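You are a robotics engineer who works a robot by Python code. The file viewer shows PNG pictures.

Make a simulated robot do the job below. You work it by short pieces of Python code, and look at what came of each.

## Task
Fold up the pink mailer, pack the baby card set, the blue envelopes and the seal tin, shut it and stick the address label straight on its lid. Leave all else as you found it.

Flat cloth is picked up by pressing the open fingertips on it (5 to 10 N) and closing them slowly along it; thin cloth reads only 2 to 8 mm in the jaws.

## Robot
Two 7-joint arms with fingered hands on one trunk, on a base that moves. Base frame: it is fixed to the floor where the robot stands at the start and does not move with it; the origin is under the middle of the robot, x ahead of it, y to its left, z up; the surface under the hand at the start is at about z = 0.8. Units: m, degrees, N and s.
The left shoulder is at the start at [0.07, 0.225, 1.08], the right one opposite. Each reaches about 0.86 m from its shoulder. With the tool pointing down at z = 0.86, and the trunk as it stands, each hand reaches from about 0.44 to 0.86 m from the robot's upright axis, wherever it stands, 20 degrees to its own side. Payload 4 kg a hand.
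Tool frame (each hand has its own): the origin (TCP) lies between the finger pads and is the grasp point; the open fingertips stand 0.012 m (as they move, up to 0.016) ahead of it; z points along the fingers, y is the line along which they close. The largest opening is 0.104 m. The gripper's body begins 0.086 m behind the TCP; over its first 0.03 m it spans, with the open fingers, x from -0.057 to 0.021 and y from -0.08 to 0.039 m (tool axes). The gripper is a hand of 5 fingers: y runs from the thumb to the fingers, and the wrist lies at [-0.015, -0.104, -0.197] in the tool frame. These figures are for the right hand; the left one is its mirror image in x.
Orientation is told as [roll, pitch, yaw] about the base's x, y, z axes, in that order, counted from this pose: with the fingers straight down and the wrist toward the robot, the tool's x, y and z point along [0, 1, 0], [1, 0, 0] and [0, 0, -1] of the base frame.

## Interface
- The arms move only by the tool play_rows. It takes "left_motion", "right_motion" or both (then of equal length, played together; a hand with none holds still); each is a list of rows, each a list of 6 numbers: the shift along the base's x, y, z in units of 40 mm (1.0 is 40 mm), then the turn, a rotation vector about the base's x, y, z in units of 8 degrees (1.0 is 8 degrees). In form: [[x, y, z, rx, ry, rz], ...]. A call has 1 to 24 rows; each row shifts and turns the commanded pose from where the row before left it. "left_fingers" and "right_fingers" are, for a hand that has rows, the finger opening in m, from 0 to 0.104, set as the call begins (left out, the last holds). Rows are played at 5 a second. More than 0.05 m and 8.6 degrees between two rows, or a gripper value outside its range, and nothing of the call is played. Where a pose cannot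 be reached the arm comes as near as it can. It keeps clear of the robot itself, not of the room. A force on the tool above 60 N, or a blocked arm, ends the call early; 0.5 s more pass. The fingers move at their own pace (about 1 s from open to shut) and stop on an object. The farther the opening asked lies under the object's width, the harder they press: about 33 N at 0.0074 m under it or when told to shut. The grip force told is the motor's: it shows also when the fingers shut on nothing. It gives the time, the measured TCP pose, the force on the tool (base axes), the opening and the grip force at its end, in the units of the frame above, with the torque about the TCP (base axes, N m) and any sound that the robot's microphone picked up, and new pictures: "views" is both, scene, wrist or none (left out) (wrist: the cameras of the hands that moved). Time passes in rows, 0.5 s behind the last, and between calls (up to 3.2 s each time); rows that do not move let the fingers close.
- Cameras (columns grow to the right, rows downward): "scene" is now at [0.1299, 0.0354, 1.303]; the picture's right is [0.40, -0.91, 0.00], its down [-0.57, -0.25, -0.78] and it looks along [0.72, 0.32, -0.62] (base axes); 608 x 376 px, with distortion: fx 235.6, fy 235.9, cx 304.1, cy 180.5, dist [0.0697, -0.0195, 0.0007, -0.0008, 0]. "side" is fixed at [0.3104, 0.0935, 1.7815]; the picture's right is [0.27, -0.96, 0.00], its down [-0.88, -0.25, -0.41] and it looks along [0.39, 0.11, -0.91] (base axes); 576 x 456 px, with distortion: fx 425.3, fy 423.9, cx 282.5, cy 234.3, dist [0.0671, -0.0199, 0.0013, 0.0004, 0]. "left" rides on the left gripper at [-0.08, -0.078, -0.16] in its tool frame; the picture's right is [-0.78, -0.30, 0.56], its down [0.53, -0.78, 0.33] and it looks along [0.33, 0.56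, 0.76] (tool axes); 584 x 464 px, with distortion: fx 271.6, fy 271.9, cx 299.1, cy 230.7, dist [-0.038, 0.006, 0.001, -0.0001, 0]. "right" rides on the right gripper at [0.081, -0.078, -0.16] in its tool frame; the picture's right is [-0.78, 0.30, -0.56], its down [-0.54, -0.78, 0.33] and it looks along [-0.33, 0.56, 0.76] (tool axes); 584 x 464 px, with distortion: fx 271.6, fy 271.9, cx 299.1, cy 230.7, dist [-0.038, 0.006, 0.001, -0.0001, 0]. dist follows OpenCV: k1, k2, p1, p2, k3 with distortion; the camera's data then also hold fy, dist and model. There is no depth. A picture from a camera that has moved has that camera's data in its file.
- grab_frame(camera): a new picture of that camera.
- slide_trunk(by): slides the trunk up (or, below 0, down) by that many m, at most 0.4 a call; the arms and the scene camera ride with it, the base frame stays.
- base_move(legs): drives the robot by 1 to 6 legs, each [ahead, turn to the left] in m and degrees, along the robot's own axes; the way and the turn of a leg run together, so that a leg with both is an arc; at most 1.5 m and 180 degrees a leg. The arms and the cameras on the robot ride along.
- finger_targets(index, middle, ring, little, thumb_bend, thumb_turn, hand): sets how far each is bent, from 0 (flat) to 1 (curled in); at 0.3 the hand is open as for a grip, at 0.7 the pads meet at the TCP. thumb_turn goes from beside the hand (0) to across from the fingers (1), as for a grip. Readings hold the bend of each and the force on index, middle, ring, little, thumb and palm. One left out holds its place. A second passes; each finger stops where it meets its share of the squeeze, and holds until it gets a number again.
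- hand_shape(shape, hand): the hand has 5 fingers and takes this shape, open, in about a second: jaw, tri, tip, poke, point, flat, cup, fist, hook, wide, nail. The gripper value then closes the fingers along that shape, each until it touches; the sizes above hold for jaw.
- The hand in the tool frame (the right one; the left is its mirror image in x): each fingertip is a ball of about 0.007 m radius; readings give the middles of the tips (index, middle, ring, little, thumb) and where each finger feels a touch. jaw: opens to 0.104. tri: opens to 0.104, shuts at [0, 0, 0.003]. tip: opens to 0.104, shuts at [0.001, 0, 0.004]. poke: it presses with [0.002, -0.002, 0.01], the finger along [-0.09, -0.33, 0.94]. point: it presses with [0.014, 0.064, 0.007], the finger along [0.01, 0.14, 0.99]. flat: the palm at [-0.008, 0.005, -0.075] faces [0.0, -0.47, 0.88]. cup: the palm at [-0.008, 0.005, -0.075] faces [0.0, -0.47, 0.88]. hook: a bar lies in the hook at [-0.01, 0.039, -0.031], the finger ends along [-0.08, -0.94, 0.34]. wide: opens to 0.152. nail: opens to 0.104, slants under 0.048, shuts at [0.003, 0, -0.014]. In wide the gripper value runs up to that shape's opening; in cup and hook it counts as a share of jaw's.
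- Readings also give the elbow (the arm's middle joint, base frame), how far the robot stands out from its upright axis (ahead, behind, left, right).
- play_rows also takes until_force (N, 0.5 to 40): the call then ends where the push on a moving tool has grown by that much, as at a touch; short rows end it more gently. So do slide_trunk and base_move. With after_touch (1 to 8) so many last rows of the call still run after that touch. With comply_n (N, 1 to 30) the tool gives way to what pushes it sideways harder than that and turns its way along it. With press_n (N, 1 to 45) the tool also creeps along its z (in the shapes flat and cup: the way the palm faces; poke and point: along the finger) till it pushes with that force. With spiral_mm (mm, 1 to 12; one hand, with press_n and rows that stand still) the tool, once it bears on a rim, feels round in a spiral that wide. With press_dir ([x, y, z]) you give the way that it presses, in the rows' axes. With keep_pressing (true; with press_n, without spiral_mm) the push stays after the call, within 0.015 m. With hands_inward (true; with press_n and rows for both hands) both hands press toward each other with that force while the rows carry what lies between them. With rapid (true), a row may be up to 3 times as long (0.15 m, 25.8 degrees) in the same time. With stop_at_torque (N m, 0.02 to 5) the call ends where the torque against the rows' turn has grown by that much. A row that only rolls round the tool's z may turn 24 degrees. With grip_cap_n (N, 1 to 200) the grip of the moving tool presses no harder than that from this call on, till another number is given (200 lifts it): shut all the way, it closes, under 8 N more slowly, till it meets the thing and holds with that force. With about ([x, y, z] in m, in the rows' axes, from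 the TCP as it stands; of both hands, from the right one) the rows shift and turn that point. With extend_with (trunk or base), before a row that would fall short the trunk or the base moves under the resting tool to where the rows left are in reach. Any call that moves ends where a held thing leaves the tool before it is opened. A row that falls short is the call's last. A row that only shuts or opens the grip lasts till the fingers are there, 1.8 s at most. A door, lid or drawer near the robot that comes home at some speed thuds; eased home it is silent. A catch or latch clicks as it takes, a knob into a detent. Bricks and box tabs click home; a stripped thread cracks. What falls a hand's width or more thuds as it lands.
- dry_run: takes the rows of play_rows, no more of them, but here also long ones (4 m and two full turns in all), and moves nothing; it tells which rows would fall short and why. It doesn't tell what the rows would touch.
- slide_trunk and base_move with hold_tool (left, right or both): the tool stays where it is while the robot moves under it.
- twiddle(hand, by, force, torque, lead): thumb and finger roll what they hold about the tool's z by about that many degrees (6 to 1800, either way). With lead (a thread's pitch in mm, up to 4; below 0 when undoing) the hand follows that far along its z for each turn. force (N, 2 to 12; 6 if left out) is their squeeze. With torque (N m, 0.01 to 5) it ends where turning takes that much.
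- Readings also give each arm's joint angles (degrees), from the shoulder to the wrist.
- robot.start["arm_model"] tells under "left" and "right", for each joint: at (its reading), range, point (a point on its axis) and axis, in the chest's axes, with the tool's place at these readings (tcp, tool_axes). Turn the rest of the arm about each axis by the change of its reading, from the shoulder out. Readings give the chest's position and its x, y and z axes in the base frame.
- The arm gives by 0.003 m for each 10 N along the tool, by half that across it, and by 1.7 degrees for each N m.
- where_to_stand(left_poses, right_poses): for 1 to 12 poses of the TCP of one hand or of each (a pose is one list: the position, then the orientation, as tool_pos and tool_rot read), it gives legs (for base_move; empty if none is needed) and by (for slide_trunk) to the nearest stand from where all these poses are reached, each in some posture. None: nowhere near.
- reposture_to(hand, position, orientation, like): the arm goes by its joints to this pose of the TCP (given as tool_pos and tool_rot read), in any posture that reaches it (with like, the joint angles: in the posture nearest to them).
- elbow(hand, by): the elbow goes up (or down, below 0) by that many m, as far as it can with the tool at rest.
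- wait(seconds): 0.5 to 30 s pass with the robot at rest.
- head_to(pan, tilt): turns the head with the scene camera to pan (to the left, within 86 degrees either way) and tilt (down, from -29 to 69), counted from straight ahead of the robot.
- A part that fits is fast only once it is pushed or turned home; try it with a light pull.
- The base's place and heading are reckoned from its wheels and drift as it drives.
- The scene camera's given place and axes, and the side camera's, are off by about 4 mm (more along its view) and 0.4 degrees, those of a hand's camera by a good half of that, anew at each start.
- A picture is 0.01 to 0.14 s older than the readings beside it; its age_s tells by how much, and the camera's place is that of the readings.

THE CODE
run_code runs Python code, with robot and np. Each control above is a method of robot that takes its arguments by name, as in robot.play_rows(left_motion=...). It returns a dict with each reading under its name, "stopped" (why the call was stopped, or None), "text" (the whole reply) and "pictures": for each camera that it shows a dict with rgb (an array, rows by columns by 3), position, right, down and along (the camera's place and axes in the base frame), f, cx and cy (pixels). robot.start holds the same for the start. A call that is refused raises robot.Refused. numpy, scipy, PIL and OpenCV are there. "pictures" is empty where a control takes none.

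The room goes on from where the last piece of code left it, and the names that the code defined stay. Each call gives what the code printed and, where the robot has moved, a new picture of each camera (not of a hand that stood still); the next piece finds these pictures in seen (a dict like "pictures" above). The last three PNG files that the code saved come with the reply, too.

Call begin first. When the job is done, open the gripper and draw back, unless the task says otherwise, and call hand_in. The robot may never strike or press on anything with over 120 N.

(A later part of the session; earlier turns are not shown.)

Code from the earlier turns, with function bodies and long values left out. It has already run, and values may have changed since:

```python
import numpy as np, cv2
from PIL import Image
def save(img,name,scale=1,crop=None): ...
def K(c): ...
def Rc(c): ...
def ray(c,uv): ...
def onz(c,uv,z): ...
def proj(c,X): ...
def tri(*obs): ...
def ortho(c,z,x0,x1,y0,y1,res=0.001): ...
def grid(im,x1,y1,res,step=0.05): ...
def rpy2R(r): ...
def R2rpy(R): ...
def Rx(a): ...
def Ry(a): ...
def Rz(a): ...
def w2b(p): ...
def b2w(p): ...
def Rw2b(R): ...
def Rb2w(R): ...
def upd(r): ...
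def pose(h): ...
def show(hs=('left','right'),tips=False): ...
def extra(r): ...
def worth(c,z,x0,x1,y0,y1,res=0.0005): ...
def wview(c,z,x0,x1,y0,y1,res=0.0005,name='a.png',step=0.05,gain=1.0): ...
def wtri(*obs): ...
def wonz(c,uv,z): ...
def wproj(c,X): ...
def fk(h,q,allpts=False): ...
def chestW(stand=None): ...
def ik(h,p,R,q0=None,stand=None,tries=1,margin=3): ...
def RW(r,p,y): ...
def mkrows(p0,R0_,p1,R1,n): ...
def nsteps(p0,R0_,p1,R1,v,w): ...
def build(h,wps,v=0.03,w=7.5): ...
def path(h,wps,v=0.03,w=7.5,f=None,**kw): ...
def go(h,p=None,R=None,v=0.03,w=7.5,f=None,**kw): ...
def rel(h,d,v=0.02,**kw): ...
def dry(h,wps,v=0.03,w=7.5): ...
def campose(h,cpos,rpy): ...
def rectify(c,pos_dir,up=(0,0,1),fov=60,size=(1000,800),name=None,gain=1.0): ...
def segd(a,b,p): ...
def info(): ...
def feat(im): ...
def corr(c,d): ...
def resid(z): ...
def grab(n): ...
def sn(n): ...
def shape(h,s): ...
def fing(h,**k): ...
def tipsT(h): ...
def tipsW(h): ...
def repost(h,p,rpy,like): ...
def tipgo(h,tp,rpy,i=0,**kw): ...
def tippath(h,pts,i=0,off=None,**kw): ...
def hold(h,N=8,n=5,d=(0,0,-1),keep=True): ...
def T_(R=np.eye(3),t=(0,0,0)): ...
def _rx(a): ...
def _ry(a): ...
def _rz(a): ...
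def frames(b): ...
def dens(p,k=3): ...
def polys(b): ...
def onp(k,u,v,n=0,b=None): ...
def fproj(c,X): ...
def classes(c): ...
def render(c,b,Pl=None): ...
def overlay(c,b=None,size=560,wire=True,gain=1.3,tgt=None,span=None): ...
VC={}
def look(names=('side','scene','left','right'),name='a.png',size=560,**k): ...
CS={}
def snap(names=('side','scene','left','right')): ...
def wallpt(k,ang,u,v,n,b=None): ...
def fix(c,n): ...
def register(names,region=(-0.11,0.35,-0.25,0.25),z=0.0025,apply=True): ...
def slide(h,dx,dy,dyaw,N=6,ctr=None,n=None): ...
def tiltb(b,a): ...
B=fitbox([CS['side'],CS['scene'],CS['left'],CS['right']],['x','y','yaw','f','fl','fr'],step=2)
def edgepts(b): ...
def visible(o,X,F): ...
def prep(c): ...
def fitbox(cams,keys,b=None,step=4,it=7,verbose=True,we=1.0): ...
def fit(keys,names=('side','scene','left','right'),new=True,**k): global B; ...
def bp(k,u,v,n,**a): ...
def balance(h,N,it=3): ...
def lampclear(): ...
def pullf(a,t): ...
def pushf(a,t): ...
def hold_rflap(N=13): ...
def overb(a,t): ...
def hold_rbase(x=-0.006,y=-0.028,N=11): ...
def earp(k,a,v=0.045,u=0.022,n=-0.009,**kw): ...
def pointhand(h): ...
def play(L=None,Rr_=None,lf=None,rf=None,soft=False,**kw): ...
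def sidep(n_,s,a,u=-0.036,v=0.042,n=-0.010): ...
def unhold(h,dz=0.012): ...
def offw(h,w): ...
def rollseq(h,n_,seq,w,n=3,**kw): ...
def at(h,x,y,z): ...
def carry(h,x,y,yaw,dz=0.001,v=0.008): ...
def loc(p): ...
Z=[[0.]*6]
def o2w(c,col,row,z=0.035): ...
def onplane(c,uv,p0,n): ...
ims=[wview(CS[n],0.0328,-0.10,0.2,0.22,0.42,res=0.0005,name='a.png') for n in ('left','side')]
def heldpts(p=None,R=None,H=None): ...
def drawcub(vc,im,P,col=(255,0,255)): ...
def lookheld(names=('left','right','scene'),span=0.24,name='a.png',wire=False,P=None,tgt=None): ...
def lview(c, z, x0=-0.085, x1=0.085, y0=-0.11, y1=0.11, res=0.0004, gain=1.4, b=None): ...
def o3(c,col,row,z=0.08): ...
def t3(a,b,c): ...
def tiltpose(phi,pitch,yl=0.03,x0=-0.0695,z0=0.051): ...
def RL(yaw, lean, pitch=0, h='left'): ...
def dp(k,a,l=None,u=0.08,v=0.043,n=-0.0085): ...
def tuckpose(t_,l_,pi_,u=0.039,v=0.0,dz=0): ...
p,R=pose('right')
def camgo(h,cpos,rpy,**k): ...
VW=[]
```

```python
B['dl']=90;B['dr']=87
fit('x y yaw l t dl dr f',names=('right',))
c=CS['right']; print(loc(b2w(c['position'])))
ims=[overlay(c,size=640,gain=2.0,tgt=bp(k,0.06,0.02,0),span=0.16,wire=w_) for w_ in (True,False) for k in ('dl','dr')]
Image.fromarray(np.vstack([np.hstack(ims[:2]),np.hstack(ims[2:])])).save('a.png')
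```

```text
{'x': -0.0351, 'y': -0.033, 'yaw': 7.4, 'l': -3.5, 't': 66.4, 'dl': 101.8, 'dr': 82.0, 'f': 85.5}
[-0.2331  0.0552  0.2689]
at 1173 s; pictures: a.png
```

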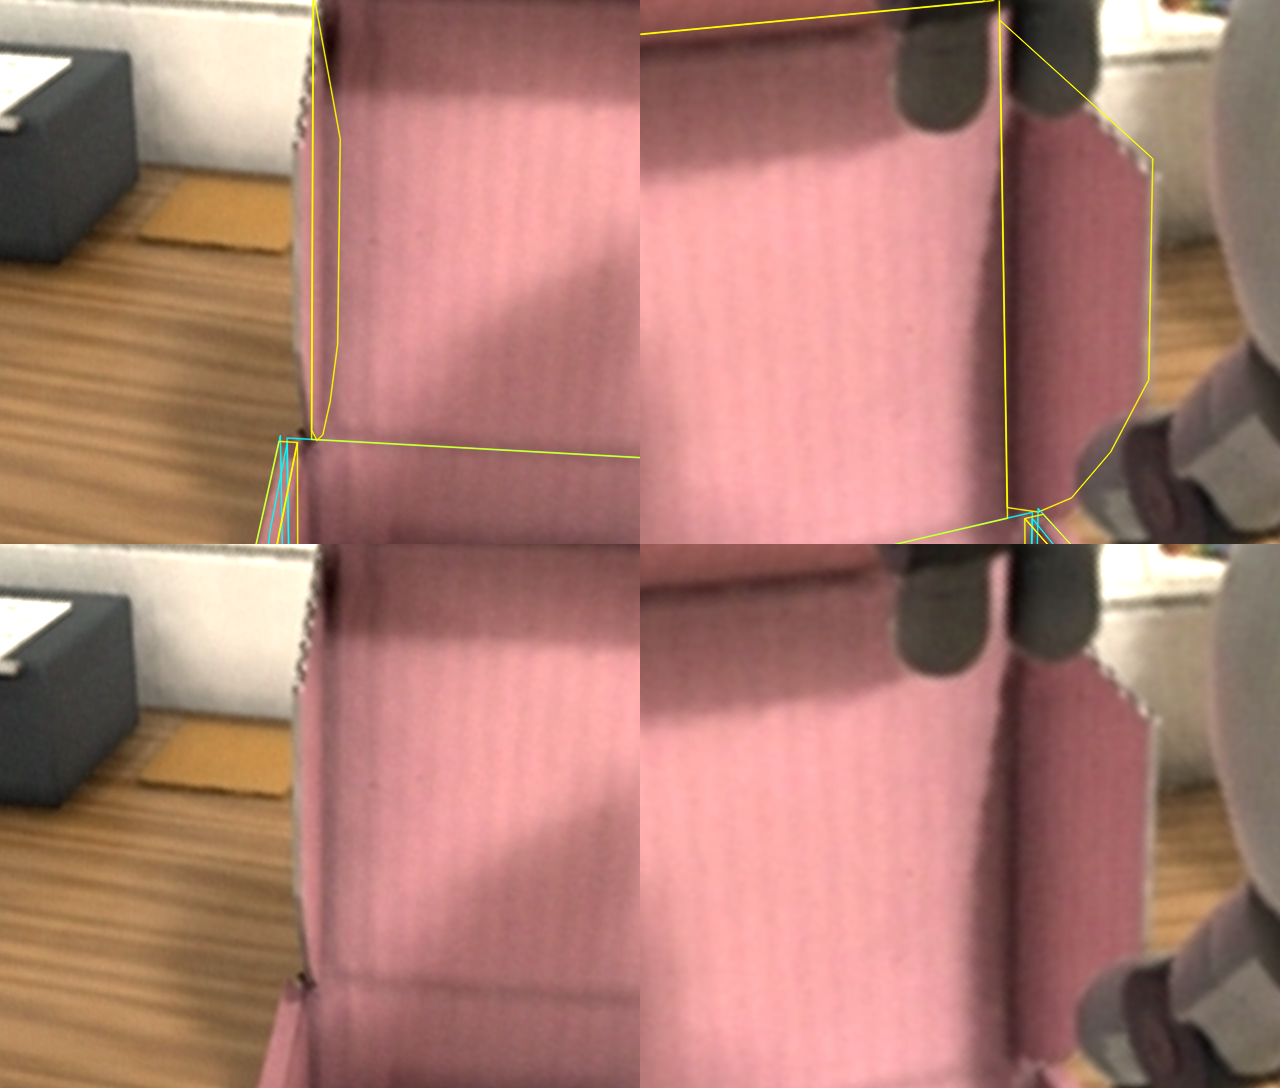

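```python
for k in ('dl','dr'):
    im=overlay(c,size=640,gain=2.0,tgt=bp(k,0.06,0.02,0),span=0.16,wire=False); vc=VC[c['name']]
    h0=fproj(vc,np.array([bp(k,0.08,0,0)]))[0]
    print(k,'hinge',h0,[ (a_,round(float(fproj(vc,np.array([bp(k,0.08,0.056,0,**{k:a_})]))[0][0]-h0[0]),1)) for a_ in (80,84,87,90,93,96)])
    e0=fproj(vc,np.array([bp(k,0.08,0.056,0,**{k:90})]))[0]
    row=im[int(e0[1])-5:int(e0[1])+5].astype(float).mean(0)
    xs=range(280,340,2) if k=='dl' else list(range(356,392,2))+list(range(496,526,2))
    print([(x_,tuple(row[x_].astype(int).tolist())) for x_ in xs])
```

```text
dl hinge [312.1118 170.2867] [(80, -70.0), (84, -52.8), (87, -39.7), (90, -26.4), (93, -13.0), (96, 0.4)]
[(280, (151, 106, 55)), (282, (153, 109, 58)), (284, (154, 110, 61)), (286, (151, 109, 63)), (288, (145, 107, 65)), (290, (142, 109, 73)), (292, (152, 123, 95)), (294, (169, 144, 121)), (296, (181, 155, 139)), (298, (187, 156, 144)), (300, (193, 154, 144)), (302, (200, 151, 145)), (304, (206, 146, 143)), (306, (208, 141, 140)), (308, (206, 136, 135)), (310, (203, 131, 132)), (312, (200, 128, 130)), (314, (197, 126, 128)), (316, (191, 123, 124)), (318, (182, 117, 118)), (320, (172, 110, 112)), (322, (162, 105, 106)), (324, (154, 100, 101)), (326, (149, 98, 100)), (328, (148, 99, 101)), (330, (149, 100, 102)), (332, (152, 103, 104)), (334, (156, 106, 106)), (336, (160, 108, 108)), (338, (164, 112, 112))]
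dr hinge [362.1496 214.8767] [(80, -121.1), (84, -108.1), (87, -98.2), (90, -88.1), (93, -77.8), (96, -67.4)]
[(356, (165, 113, 113)), (358, (147, 98, 98)), (360, (126, 80, 79)), (362, (105, 63, 63)), (364, (90, 52, 51)), (366, (81, 46, 44)), (368, (75, 41, 39)), (370, (71, 38, 36)), (372, (70, 38, 35)), (374, (70, 38, 36)), (376, (73, 40, 39)), (378, (77, 42, 43)), (380, (83, 46, 48)), (382, (90, 51, 53)), (384, (96, 55, 57)), (386, (101, 58, 60)), (388, (102, 59, 61)), (390, (104, 60, 62)), (496, (155, 126, 114)), (498, (167, 142, 129)), (500, (179, 156, 141)), (502, (184, 163, 147)), (504, (182, 163, 144)), (506, (173, 154, 134)), (508, (162, 144, 123)), (510, (156, 138, 117)), (512, (156, 137, 115)), (514, (157, 138, 116)), (516, (158, 139, 116)), (518, (158, 139, 115)), (520, (157, 139, 115)), (522, (158, 140, 116)), (524, (158, 141, 116))]
at 1173 s; pictures: none, as the robot has not moved
```

```python
B.update(dl=91,dr=85,y=-0.0345,yaw=7.0)
path('right',[([-0.09,-0.06,0.26],[0,-30,7]),([-0.04,-0.04,0.30],[0,-5,7])])
shape('right','jaw'); play(Rr_=Z*5,rf=0.104)
print(tipsT('right'))
FO=tipsT('right')[1].copy(); FO[0]=-0.008
def lidtip(l_,u=0.108,n=-0.0085): return bp('l',u,0,n,l=l_)
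def tcp_for(tip,rpy,off): return np.array(tip)-RW(*rpy)@off
rpy=[0,0,B['yaw']]
p1=tcp_for(lidtip(B['l'],n=-0.02),rpy,FO); print(p1)
path('right',[(p1+[0,0,0.09],rpy),(p1+[0,0,0.03],rpy)])
show(['right'],tips=True)
fit('x y yaw l t'); look()
```

```text
left p [-0.0001  0.1982  0.1534] rpy [ -0.1 -46.2 -79.3] F [-0.8  0.5  0.7] w 0.0002 g 0.1 point ff [0.1, 0.0, 0.0, 0.0, 0.1, 0.0] q [17.9, 34.8, 4.2, 68.7, 114.7, -95.2, -88.3]
right p [-0.0579 -0.0443  0.2879] rpy [ -0.1 -13.3   6.8] F [ 0.7 -0.   0.5] w 0.0448 g 0.0 tri ff [0.0, 0.1, 0.1, 0.0, 0.0, 0.1] q [31.4, -9.1, -51.0, 125.8, -18.7, -115.5, 34.8]
  >> right hand out of reach, approached as far as the arm can: row 6 (row 6: the arm would meet the robot's body; short by 0.007 m and 2.0 degrees)
  >> right joints allow a turn about the tool's z of: [0.0, -260.0]
chest [-0.49   -0.0959  0.4706] head 0.4 elbows [-0.321  0.316  0.221] [-0.24  -0.255  0.201]
lamp clearance 0.232
Traceback (most recent call last):
  File "code184", line 2, in <module>
    path('right',[([-0.09,-0.06,0.26],[0,-30,7]),([-0.04,-0.04,0.30],[0,-5,7])])
    ~~~~^^^^^^^^^^^^^^^^^^^^^^^^^^^^^^^^^^^^^^^^^^^^^^^^^^^^^^^^^^^^^^^^^^^^^^^^
  File "code8", line 27, in path
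    return play(L=rows,lf=f,**kw) if h=='left' else play(Rr_=rows,rf=f,**kw)
                                                    ~~~~^^^^^^^^^^^^^^^^^^^^
  File "code64", line 17, in play
    show(); info(); raise RuntimeError('move fell short')
                    ^^^^^^^^^^^^^^^^^^^^^^^^^^^^^^^^^^^^^
RuntimeError: move fell short
at 1175 s; pictures: scene, right, side
```

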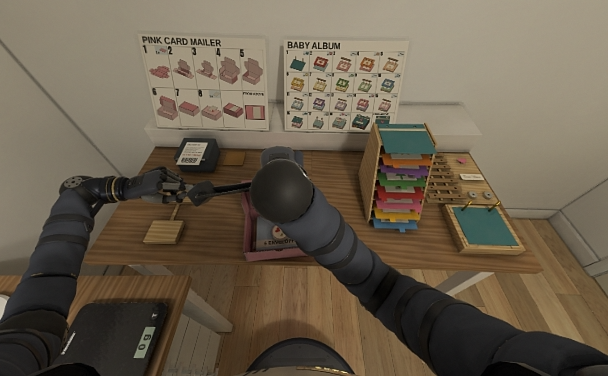

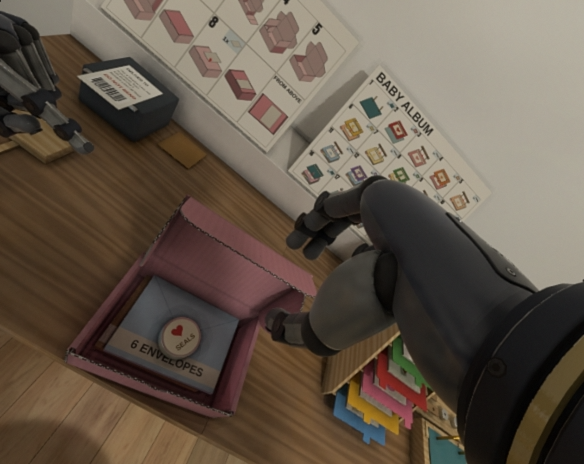

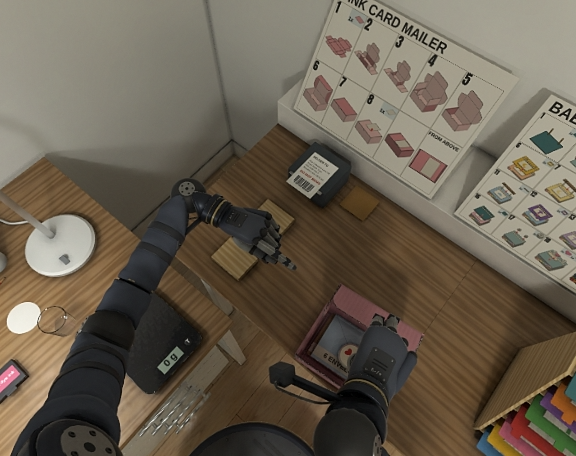

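```python
upd(robot.elbow(hand='right',by=0.2)); show(['right']); info()
go('right',[-0.04,-0.04,0.30],[0,-5,7])
shape('right','jaw'); play(Rr_=Z*5,rf=0.104)
print(tipsT('right'))
FO=tipsT('right')[1].copy(); FO[0]=-0.008
def lidtip(l_,u=0.108,n=-0.0085): return bp('l',u,0,n,l=l_)
def tcp_for(tip,rpy,off): return np.array(tip)-RW(*rpy)@off
rpy=[0,0,B['yaw']]
p1=tcp_for(lidtip(B['l'],n=-0.02),rpy,FO); print(p1)
path('right',[(p1+[0,0,0.09],rpy),(p1+[0,0,0.03],rpy)])
show(['right'],tips=True); info()
fit('x y yaw l t'); look()
```

```text
right p [-0.056  -0.0447  0.2873] rpy [ -0.1 -13.5   6.8] F [-0.2  0.1 -0.4] w 0.0448 g 0.0 tri ff [0.0, 0.1, 0.0, 0.0, 0.0, 0.1] q [31.5, -9.1, -51.0, 125.8, -18.7, -115.4, 34.8]
  >> right hand out of reach, approached as far as the arm can: row 1
chest [-0.4899 -0.0957  0.4706] head 0.4 elbows [-0.321  0.316  0.221] [-0.24  -0.255  0.201]
lamp clearance 0.232
left p [0.0001 0.1982 0.1535] rpy [ -0.1 -46.3 -79.3] F [-0.1 -0.2 -0.7] w 0.0002 g 0.0 point ff [0.0, 0.1, 0.0, 0.0, 0.1, 0.0] q [17.9, 34.7, 4.2, 68.6, 114.7, -95.2, -88.4]
right p [-0.0559 -0.045   0.2874] rpy [ -0.1 -13.1   6.9] F [-0.2 -0.4 -0.2] w 0.0448 g 0.1 tri ff [0.0, 0.0, 0.1, 0.1, 0.1, 0.0] q [30.7, -9.9, -50.2, 125.7, -19.5, -115.2, 33.6]
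  >> right hand out of reach, approached as far as the arm can: row 1 (row 1: the arm would meet the robot's body; short by 0.01 m and 4.0 degrees)
  >> right joints allow a turn about the tool's z of: [0.0, -260.0]
chest [-0.49   -0.0958  0.4707] head 0.4 elbows [-0.321  0.316  0.221] [-0.24  -0.251  0.2  ]
lamp clearance 0.232
Traceback (most recent call last):
  File "code185", line 2, in <module>
    go('right',[-0.04,-0.04,0.30],[0,-5,7])
    ~~^^^^^^^^^^^^^^^^^^^^^^^^^^^^^^^^^^^^^
  File "code8", line 28, in go
    def go(h,p=None,R=None,v=0.03,w=7.5,f=None,**kw): return path(h,[(p,R)],v,w,f,**kw)
                                                             ~~~~^^^^^^^^^^^^^^^^^^^^^^
  File "code8", line 27, in path
    return play(L=rows,lf=f,**kw) if h=='left' else play(Rr_=rows,rf=f,**kw)
                                                    ~~~~^^^^^^^^^^^^^^^^^^^^
  File "code64", line 17, in play
    show(); info(); raise RuntimeError('move fell short')
                    ^^^^^^^^^^^^^^^^^^^^^^^^^^^^^^^^^^^^^
RuntimeError: move fell short
at 1176 s; pictures: scene, side
```

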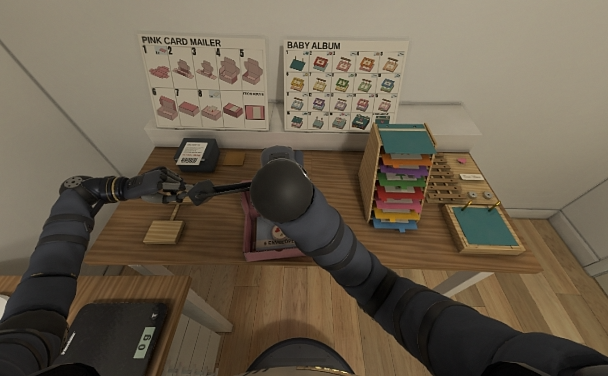

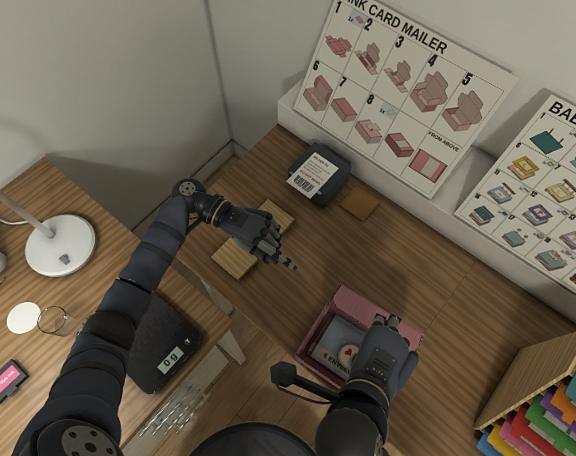

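```python
dry('right',[([-0.055,-0.06,0.33],[0,-28,7])])
for p_,r_ in (([-0.04,-0.05,0.34],[0,-15,7]),([-0.02,-0.05,0.33],[0,-10,7])):
    print(ik('right',p_,RW(*r_),q0=[85,10,-88,100,50,-90,87]))
```

```text
every row is in reach
right fingertips at the last pose, as now bent (base frame): [[0.478, -0.034, 1.139], [0.474, -0.049, 1.139], [0.411, -0.047, 1.175], [0.404, -0.056, 1.18], [0.426, -0.025, 1.112]]
(np.float64(0.0), array([  93.,   14.,  -86.,  125.,   43., -103.,   97.]), array([-0.094, -0.379,  0.487]))
(np.float64(0.0), array([ 92.,  15., -85., 119.,  47., -98.,  92.]), array([-0.095, -0.386,  0.483]))
at 1176 s; pictures: scene, side
```

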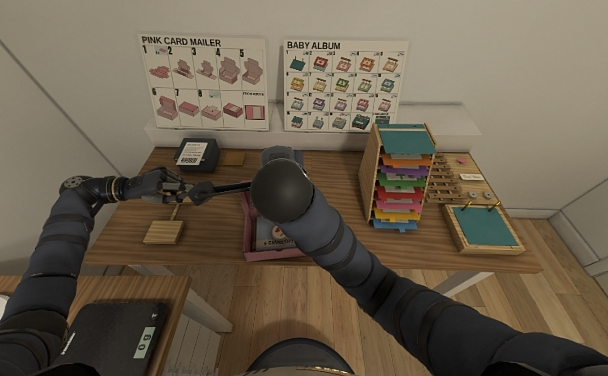

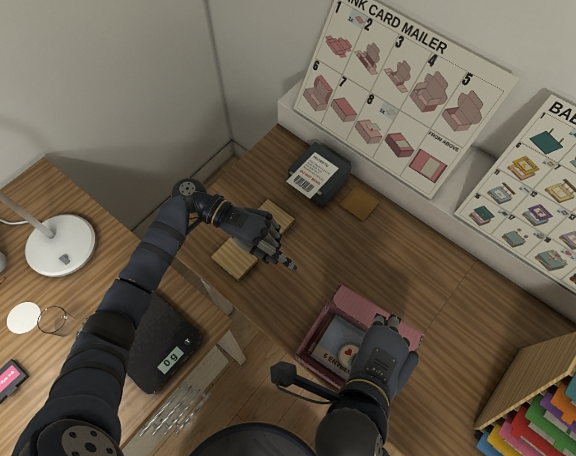

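```python
go('right',[-0.055,-0.06,0.33],[0,-28,7]); show(['right'])
repost('right',[-0.02,-0.05,0.335],[0,-10,7],[88,12,-85,118,45,-98,88]); show(['right']); info()
```

```text
right p [-0.0554 -0.0619  0.328 ] rpy [  0.1 -28.    6.7] F [-0.2 -0.2  0.2] w 0.0448 g 0.1 tri ff [0.0, 0.0, 0.0, 0.0, 0.0, 0.0] q [37.4, -1.4, -58.4, 133.9, -22.3, -113.1, 41.4]
  >> right joints allow a turn about the tool's z of: [10.0, -280.0]
right p [-0.0204 -0.0496  0.3363] rpy [  0.1 -10.1   6.9] F [-0.1  0.5 -0.4] w 0.0448 g 0.1 tri ff [0.0, 0.0, 0.0, 0.0, 0.0, 0.0] q [87.6, 14.2, -79.6, 118.9, 44.9, -102.4, 88.4]
chest [-0.4911 -0.0979  0.468 ] head 0.4 elbows [-0.321  0.318  0.216] [-0.096 -0.386  0.458]
lamp clearance 0.232
at 1180 s; pictures: scene, right, side
```

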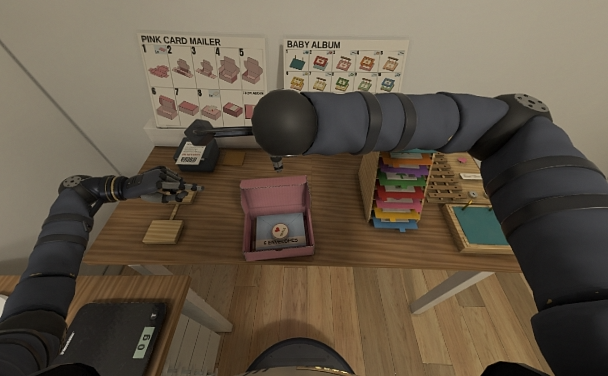

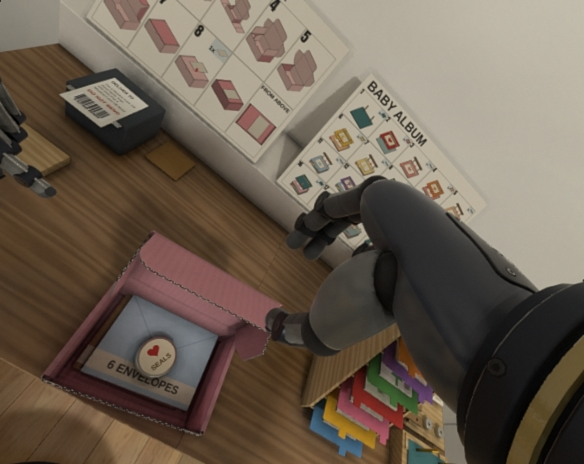

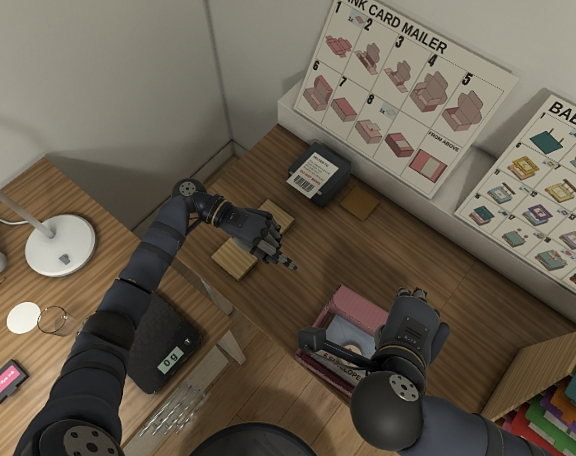

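```python
shape('right','jaw'); play(Rr_=Z*5,rf=0.104)
print(tipsT('right'))
FO=tipsT('right')[1].copy(); FO[0]=-0.008
def lidtip(l_,u=0.108,n=-0.0085): return bp('l',u,0,n,l=l_)
def tcp_for(tip,rpy,off): return np.array(tip)-RW(*rpy)@off
rpy=[0,0,B['yaw']]
p1=tcp_for(lidtip(B['l'],n=-0.018),rpy,FO); print(p1)
path('right',[(p1+[0,0,0.09],rpy),(p1+[0,0,0.03],rpy),(p1,rpy,3)])
show(['right'],tips=True); info()
fit('x y yaw l t'); look()
```

```text
[[ 0.0056  0.0585  0.0035]
 [-0.0114  0.0595  0.0045]
 [-0.0279  0.0593 -0.0012]
 [-0.044   0.0568 -0.0193]
 [ 0.     -0.06    0.0007]]
[-0.005  -0.0227  0.1777]
right p [-0.0056 -0.0233  0.1778] rpy [-0.1 -0.2  7. ] F [ 0.1  0.4 -0.3] w 0.0979 g 0.1 jaw ff [0.0, 0.0, 0.1, 0.0, 0.0, 0.0] q [73.6, 10.7, -90.8, 104.7, 36.2, -88.8, 87.6]
   tips [[0.0518, -0.0106, 0.1745], [0.0549, -0.0273, 0.1735], [0.0567, -0.0437, 0.1793], [0.0561, -0.06, 0.1974], [-0.0651, -0.0307, 0.1769]]
  >> right joints allow a turn about the tool's z of: [100.0, -220.0]
chest [-0.4903 -0.0971  0.4707] head 0.4 elbows [-0.319  0.317  0.219] [-0.103 -0.361  0.378]
lamp clearance 0.232
{'x': -0.0323, 'y': -0.032, 'yaw': 6.6, 'l': -1.9, 't': 65.7}
at 1184 s; pictures: scene, right, side, a.png
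```

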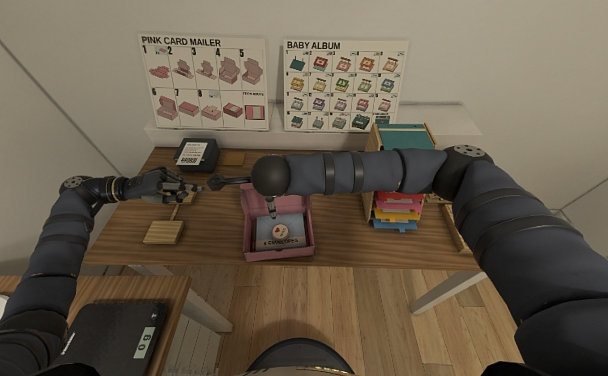

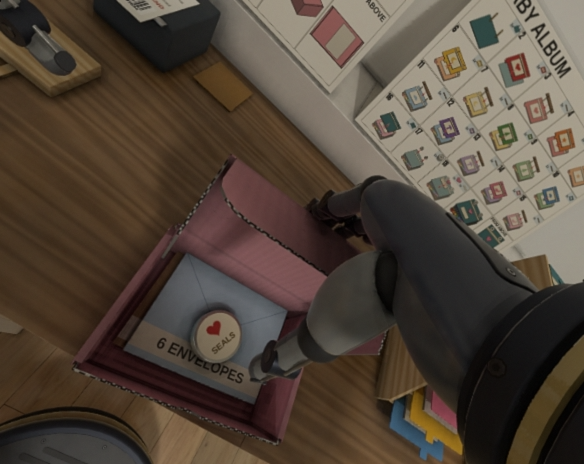

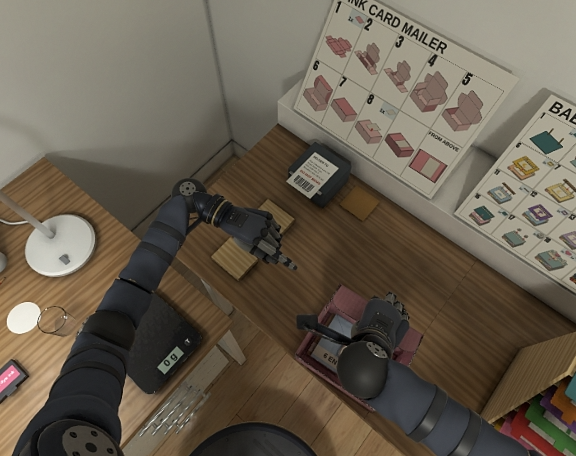

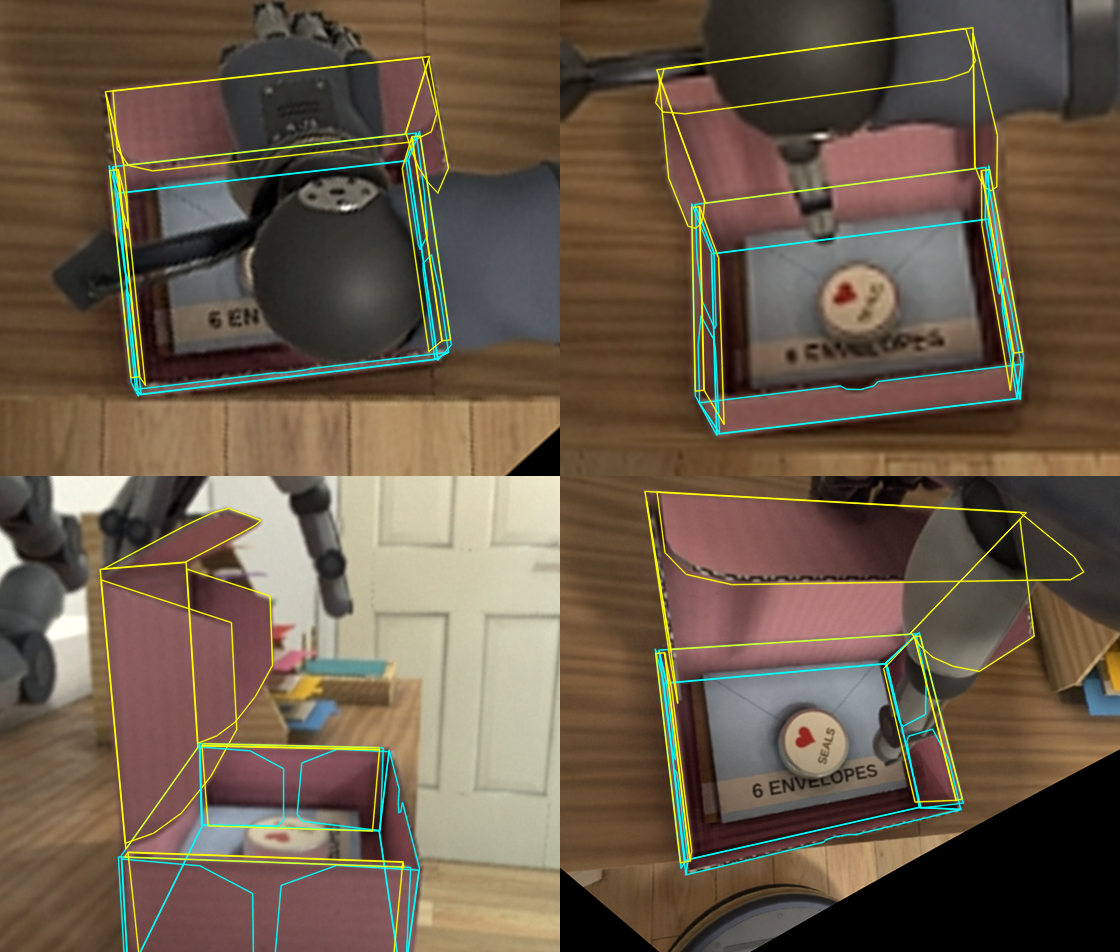

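```python
B.update(x=-0.035,y=-0.033,yaw=6.8)
def lidgo(ls,pitch=0,u=0.108,n=-0.0085,rows=2,still=3,off=None,**kw):
    off=FO if off is None else off
    wps=[]
    for i_,l_ in enumerate(ls):
        pi_=pitch[i_] if np.ndim(pitch) else pitch
        r_=[0,pi_,B['yaw']]
        wps.append((tcp_for(lidtip(l_,u,n),r_,off),r_,rows))
    if still: wps.append((wps[-1][0],wps[-1][1],still))
    return path('right',wps,**kw)
lidgo([0,7,14,21,27]); show(['right'])
B['l']=27
fit('x y yaw l t'); look()
```

```text
right p [-0.0689 -0.0293  0.1683] rpy [-0.2  0.4  6.6] F [ 1.   0.3 -0.4] w 0.0939 g 0.1 jaw ff [0.7, 0.1, 0.1, 0.0, 0.1, 0.0] q [71.3, 10.4, -93.2, 114.8, 34.0, -96.5, 95.6]
  >> left_mean force: [-0.06, 0.38, 0.19]
  >> right_mean force: [0.35, -0.14, 0.55]
  >> right_touch: [[0.0059, 0.0505, 0.0044], -, -, -, -]
  >> right joints allow a turn about the tool's z of: [80.0, -250.0]
{'x': -0.0695, 'y': -0.0328, 'yaw': 2.4, 'l': 13.7, 't': 61.3}
at 1190 s; pictures: scene, right, side, a.png
```

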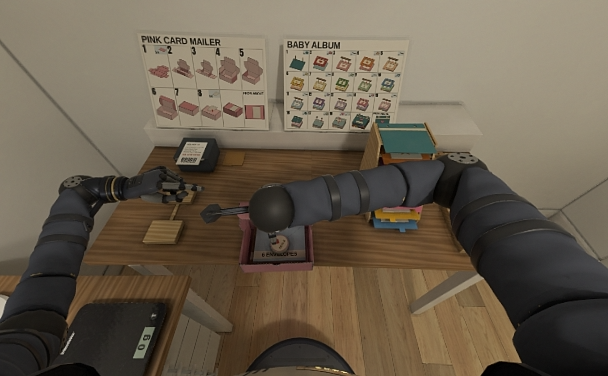

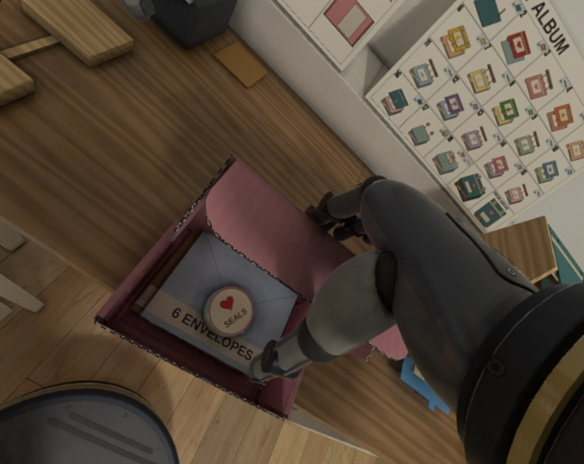

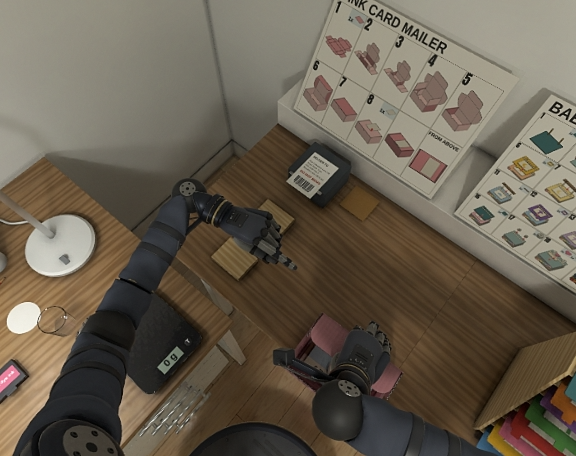

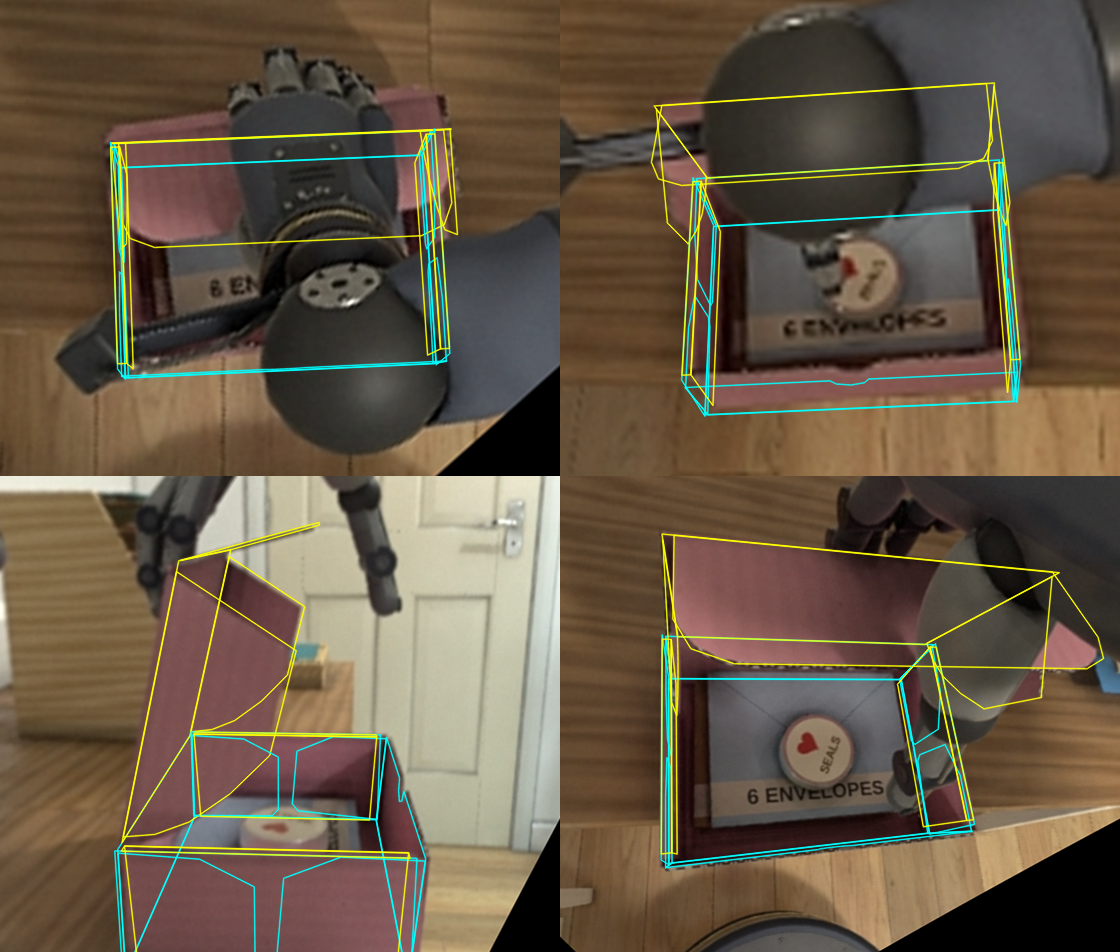

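```python
rel('right',[0.036,0.002,0.006],v=0.01)
rel('right',[0.004,0,0.065],v=0.02)
show(['right'])
B.update(x=-0.06,y=-0.034,yaw=4,l=0,t=65)
fit('x y yaw l t'); look()
```

```text
right p [-0.0303 -0.0257  0.238 ] rpy [-0.2  0.4  6.6] F [-0.5  0.6 -0.3] w 0.096 g 0.0 jaw ff [0.1, 0.0, 0.1, 0.0, 0.0, 0.0] q [78.7, 10.6, -85.8, 111.1, 43.4, -96.8, 89.1]
  >> right joints allow a turn about the tool's z of: [100.0, -240.0]
{'x': -0.0709, 'y': -0.0325, 'yaw': 2.4, 'l': 2.8, 't': 65.6}
at 1195 s; pictures: scene, right, side, a.png
```

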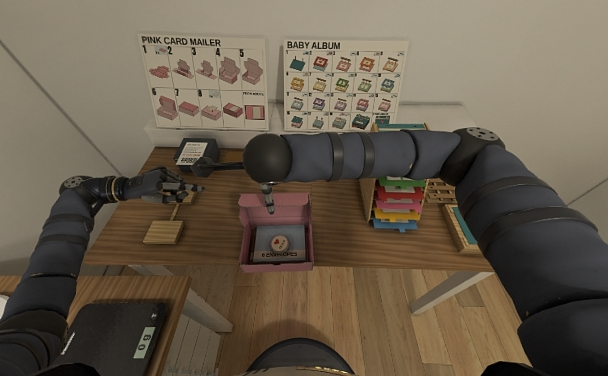

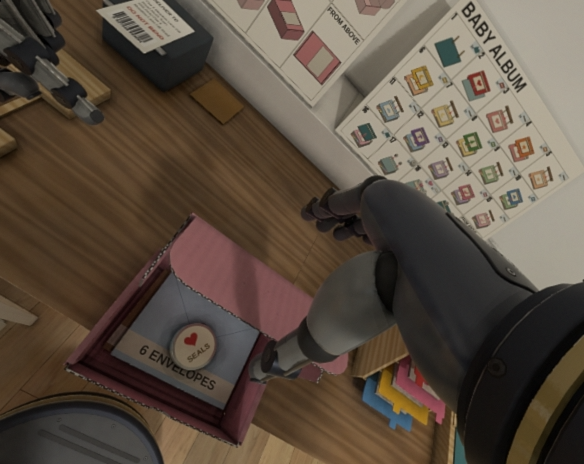

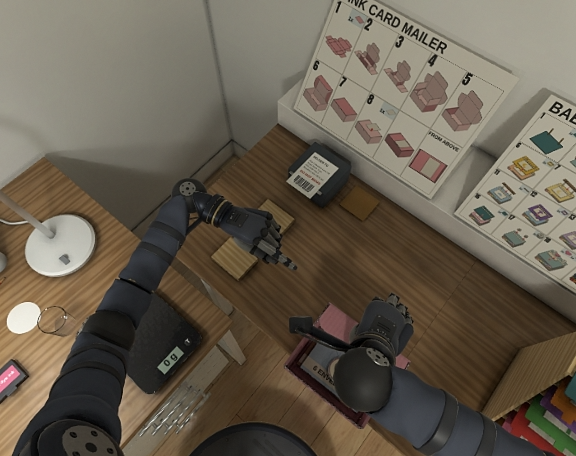

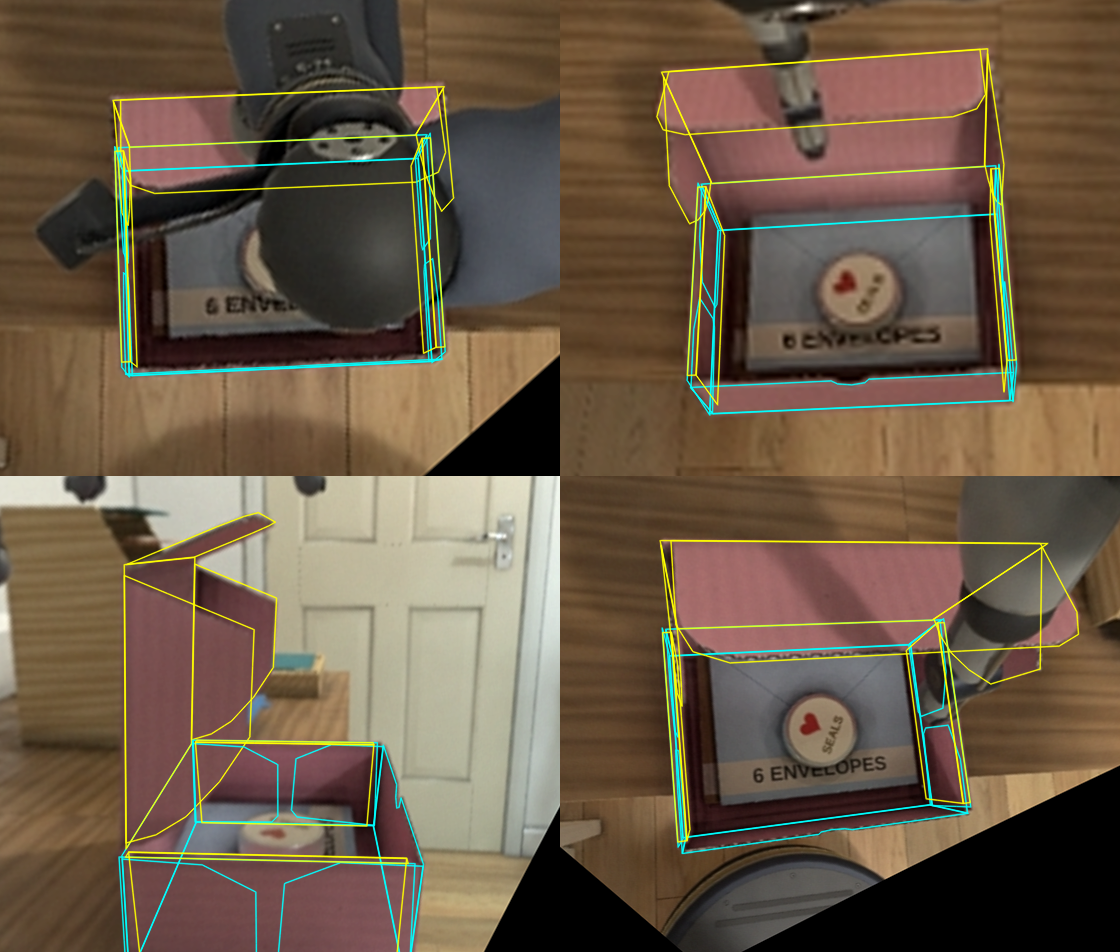

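```python
for yw_ in (10,25):
    wp=[([-0.06,-0.03,0.275],[0,-8,yw_]),([-0.128,-0.04,0.262],[0,-15,yw_]),([-0.128,-0.04,0.16],[0,-15,yw_]),([-0.122,-0.025,0.055],[0,-15,yw_]),([-0.02,-0.025,0.055],[0,-15,yw_])]
    dry('right',wp)
```

```text
every row is in reach
right fingertips at the last pose, as now bent (base frame): [[0.555, -0.026, 0.87], [0.552, -0.042, 0.869], [0.546, -0.058, 0.873], [0.536, -0.071, 0.891], [0.442, -0.003, 0.841]]
every row is in reach
right fingertips at the last pose, as now bent (base frame): [[0.556, -0.01, 0.87], [0.556, -0.027, 0.869], [0.555, -0.044, 0.873], [0.549, -0.06, 0.891], [0.44, -0.018, 0.841]]
at 1197 s; pictures: scene, side
```

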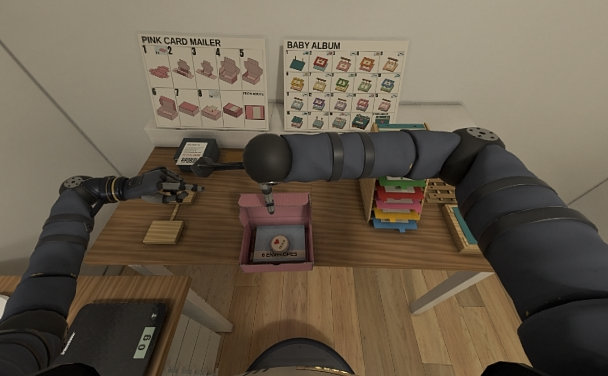

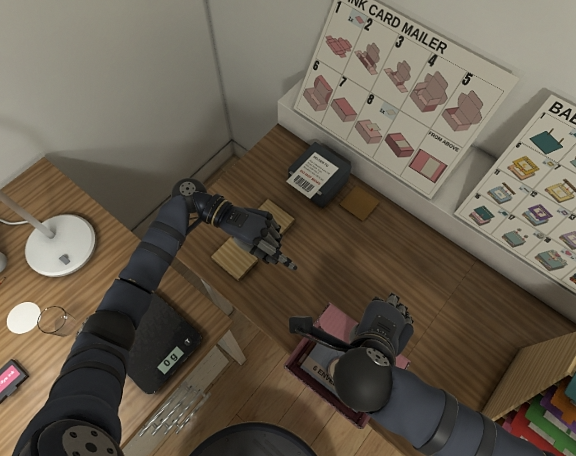

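```python
r_=[0,-15,10]
path('right',[([-0.05,-0.03,0.275],[0,-8,10])],f=0.055)
path('right',[([-0.13,-0.03,0.265],r_)])
path('right',[([-0.13,-0.03,0.15],r_),([-0.127,-0.030,0.058],r_)],v=0.025)
show(['right'],tips=True)
fit('x y yaw l t'); look()
```

```text
right p [-0.1286 -0.0332  0.0584] rpy [ -0.1 -15.1  10.2] F [ 0.3 -0.3  0.1] w 0.0547 g 0.0 jaw ff [0.0, 0.0, 0.0, 0.0, 0.1, 0.1] q [65.3, 3.8, -122.3, 114.7, 5.4, -97.7, 118.1]
   tips [[-0.0956, -0.0214, 0.0639], [-0.0922, -0.0378, 0.0631], [-0.0905, -0.0546, 0.0673], [-0.0887, -0.0691, 0.0794], [-0.1619, -0.0393, 0.0463]]
  >> right joints allow a turn about the tool's z of: [30.0, -180.0]
{'x': -0.073, 'y': -0.0344, 'yaw': 2.2, 'l': 1.7, 't': 66.3}
at 1203 s; pictures: scene, right, side, a.png
```

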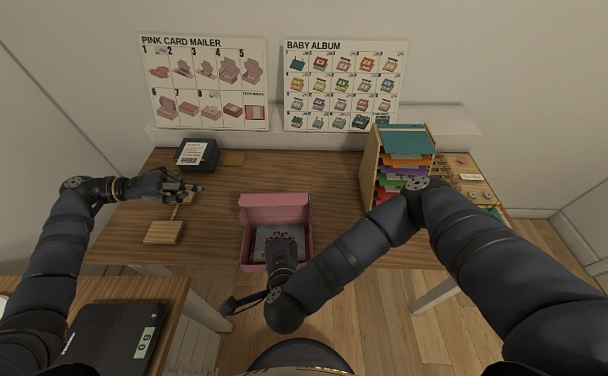

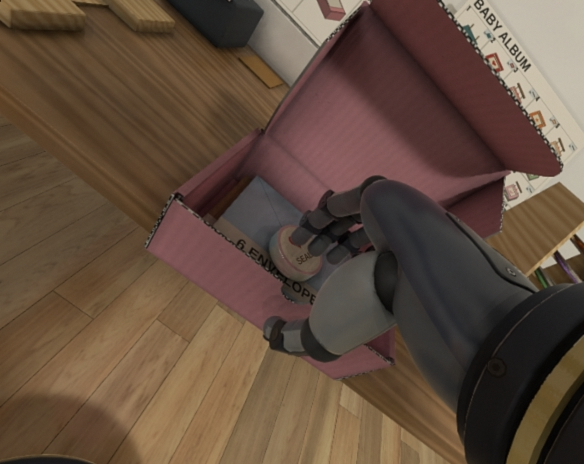

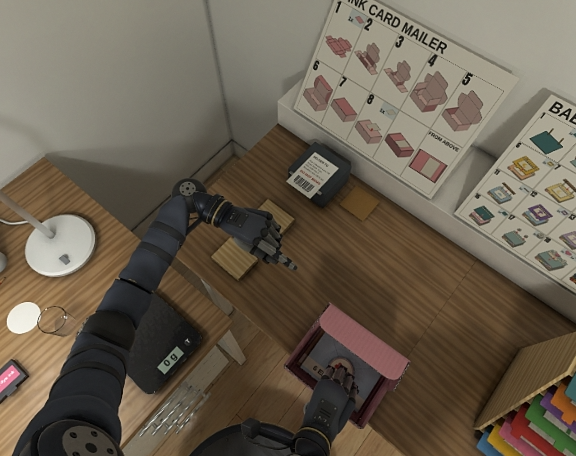

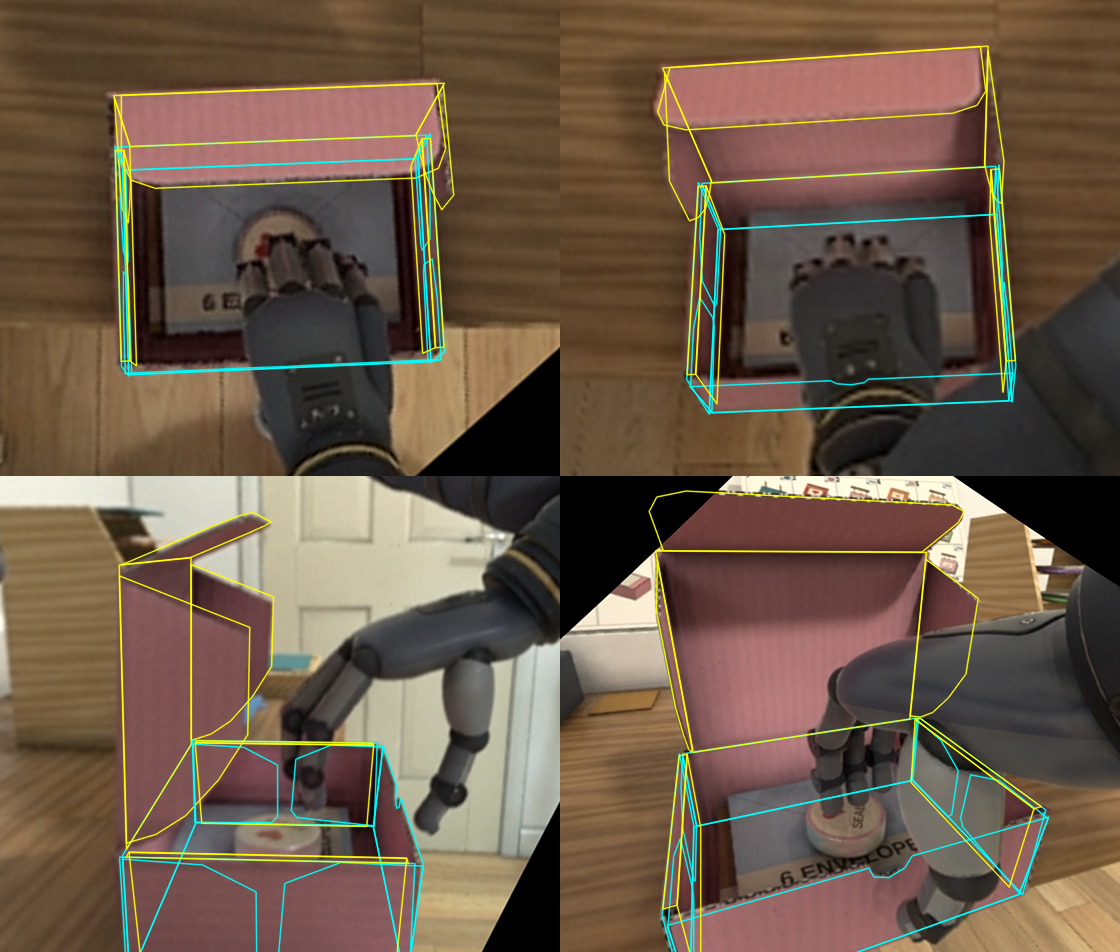

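```python
go('right',[-0.06,-0.029,0.058],r_,v=0.008)
show(['right'],tips=True)
B['x']=-0.016
fit('x y yaw l t'); look()
```

```text
right p [-0.0567 -0.0269  0.0599] rpy [ -0.2 -14.9   9.8] F [-0.2  0.2  0. ] w 0.0563 g 0.2 jaw ff [0.0, 0.0, 0.0, 0.0, 0.7, 0.1] q [64.0, 8.8, -113.3, 106.9, 5.1, -87.2, 107.8]
   tips [[-0.0237, -0.0153, 0.0653], [-0.0204, -0.0318, 0.0645], [-0.0187, -0.0485, 0.0688], [-0.017, -0.063, 0.0808], [-0.0892, -0.0324, 0.0469]]
  >> right_touch: [-, -, -, -, [-0.0015, -0.0284, 0.0052]]
  >> right joints allow a turn about the tool's z of: [50.0, -180.0]
{'x': -0.0129, 'y': -0.028, 'yaw': 2.5, 'l': 2.3, 't': 64.3}
at 1206 s; pictures: scene, right, side, a.png
```

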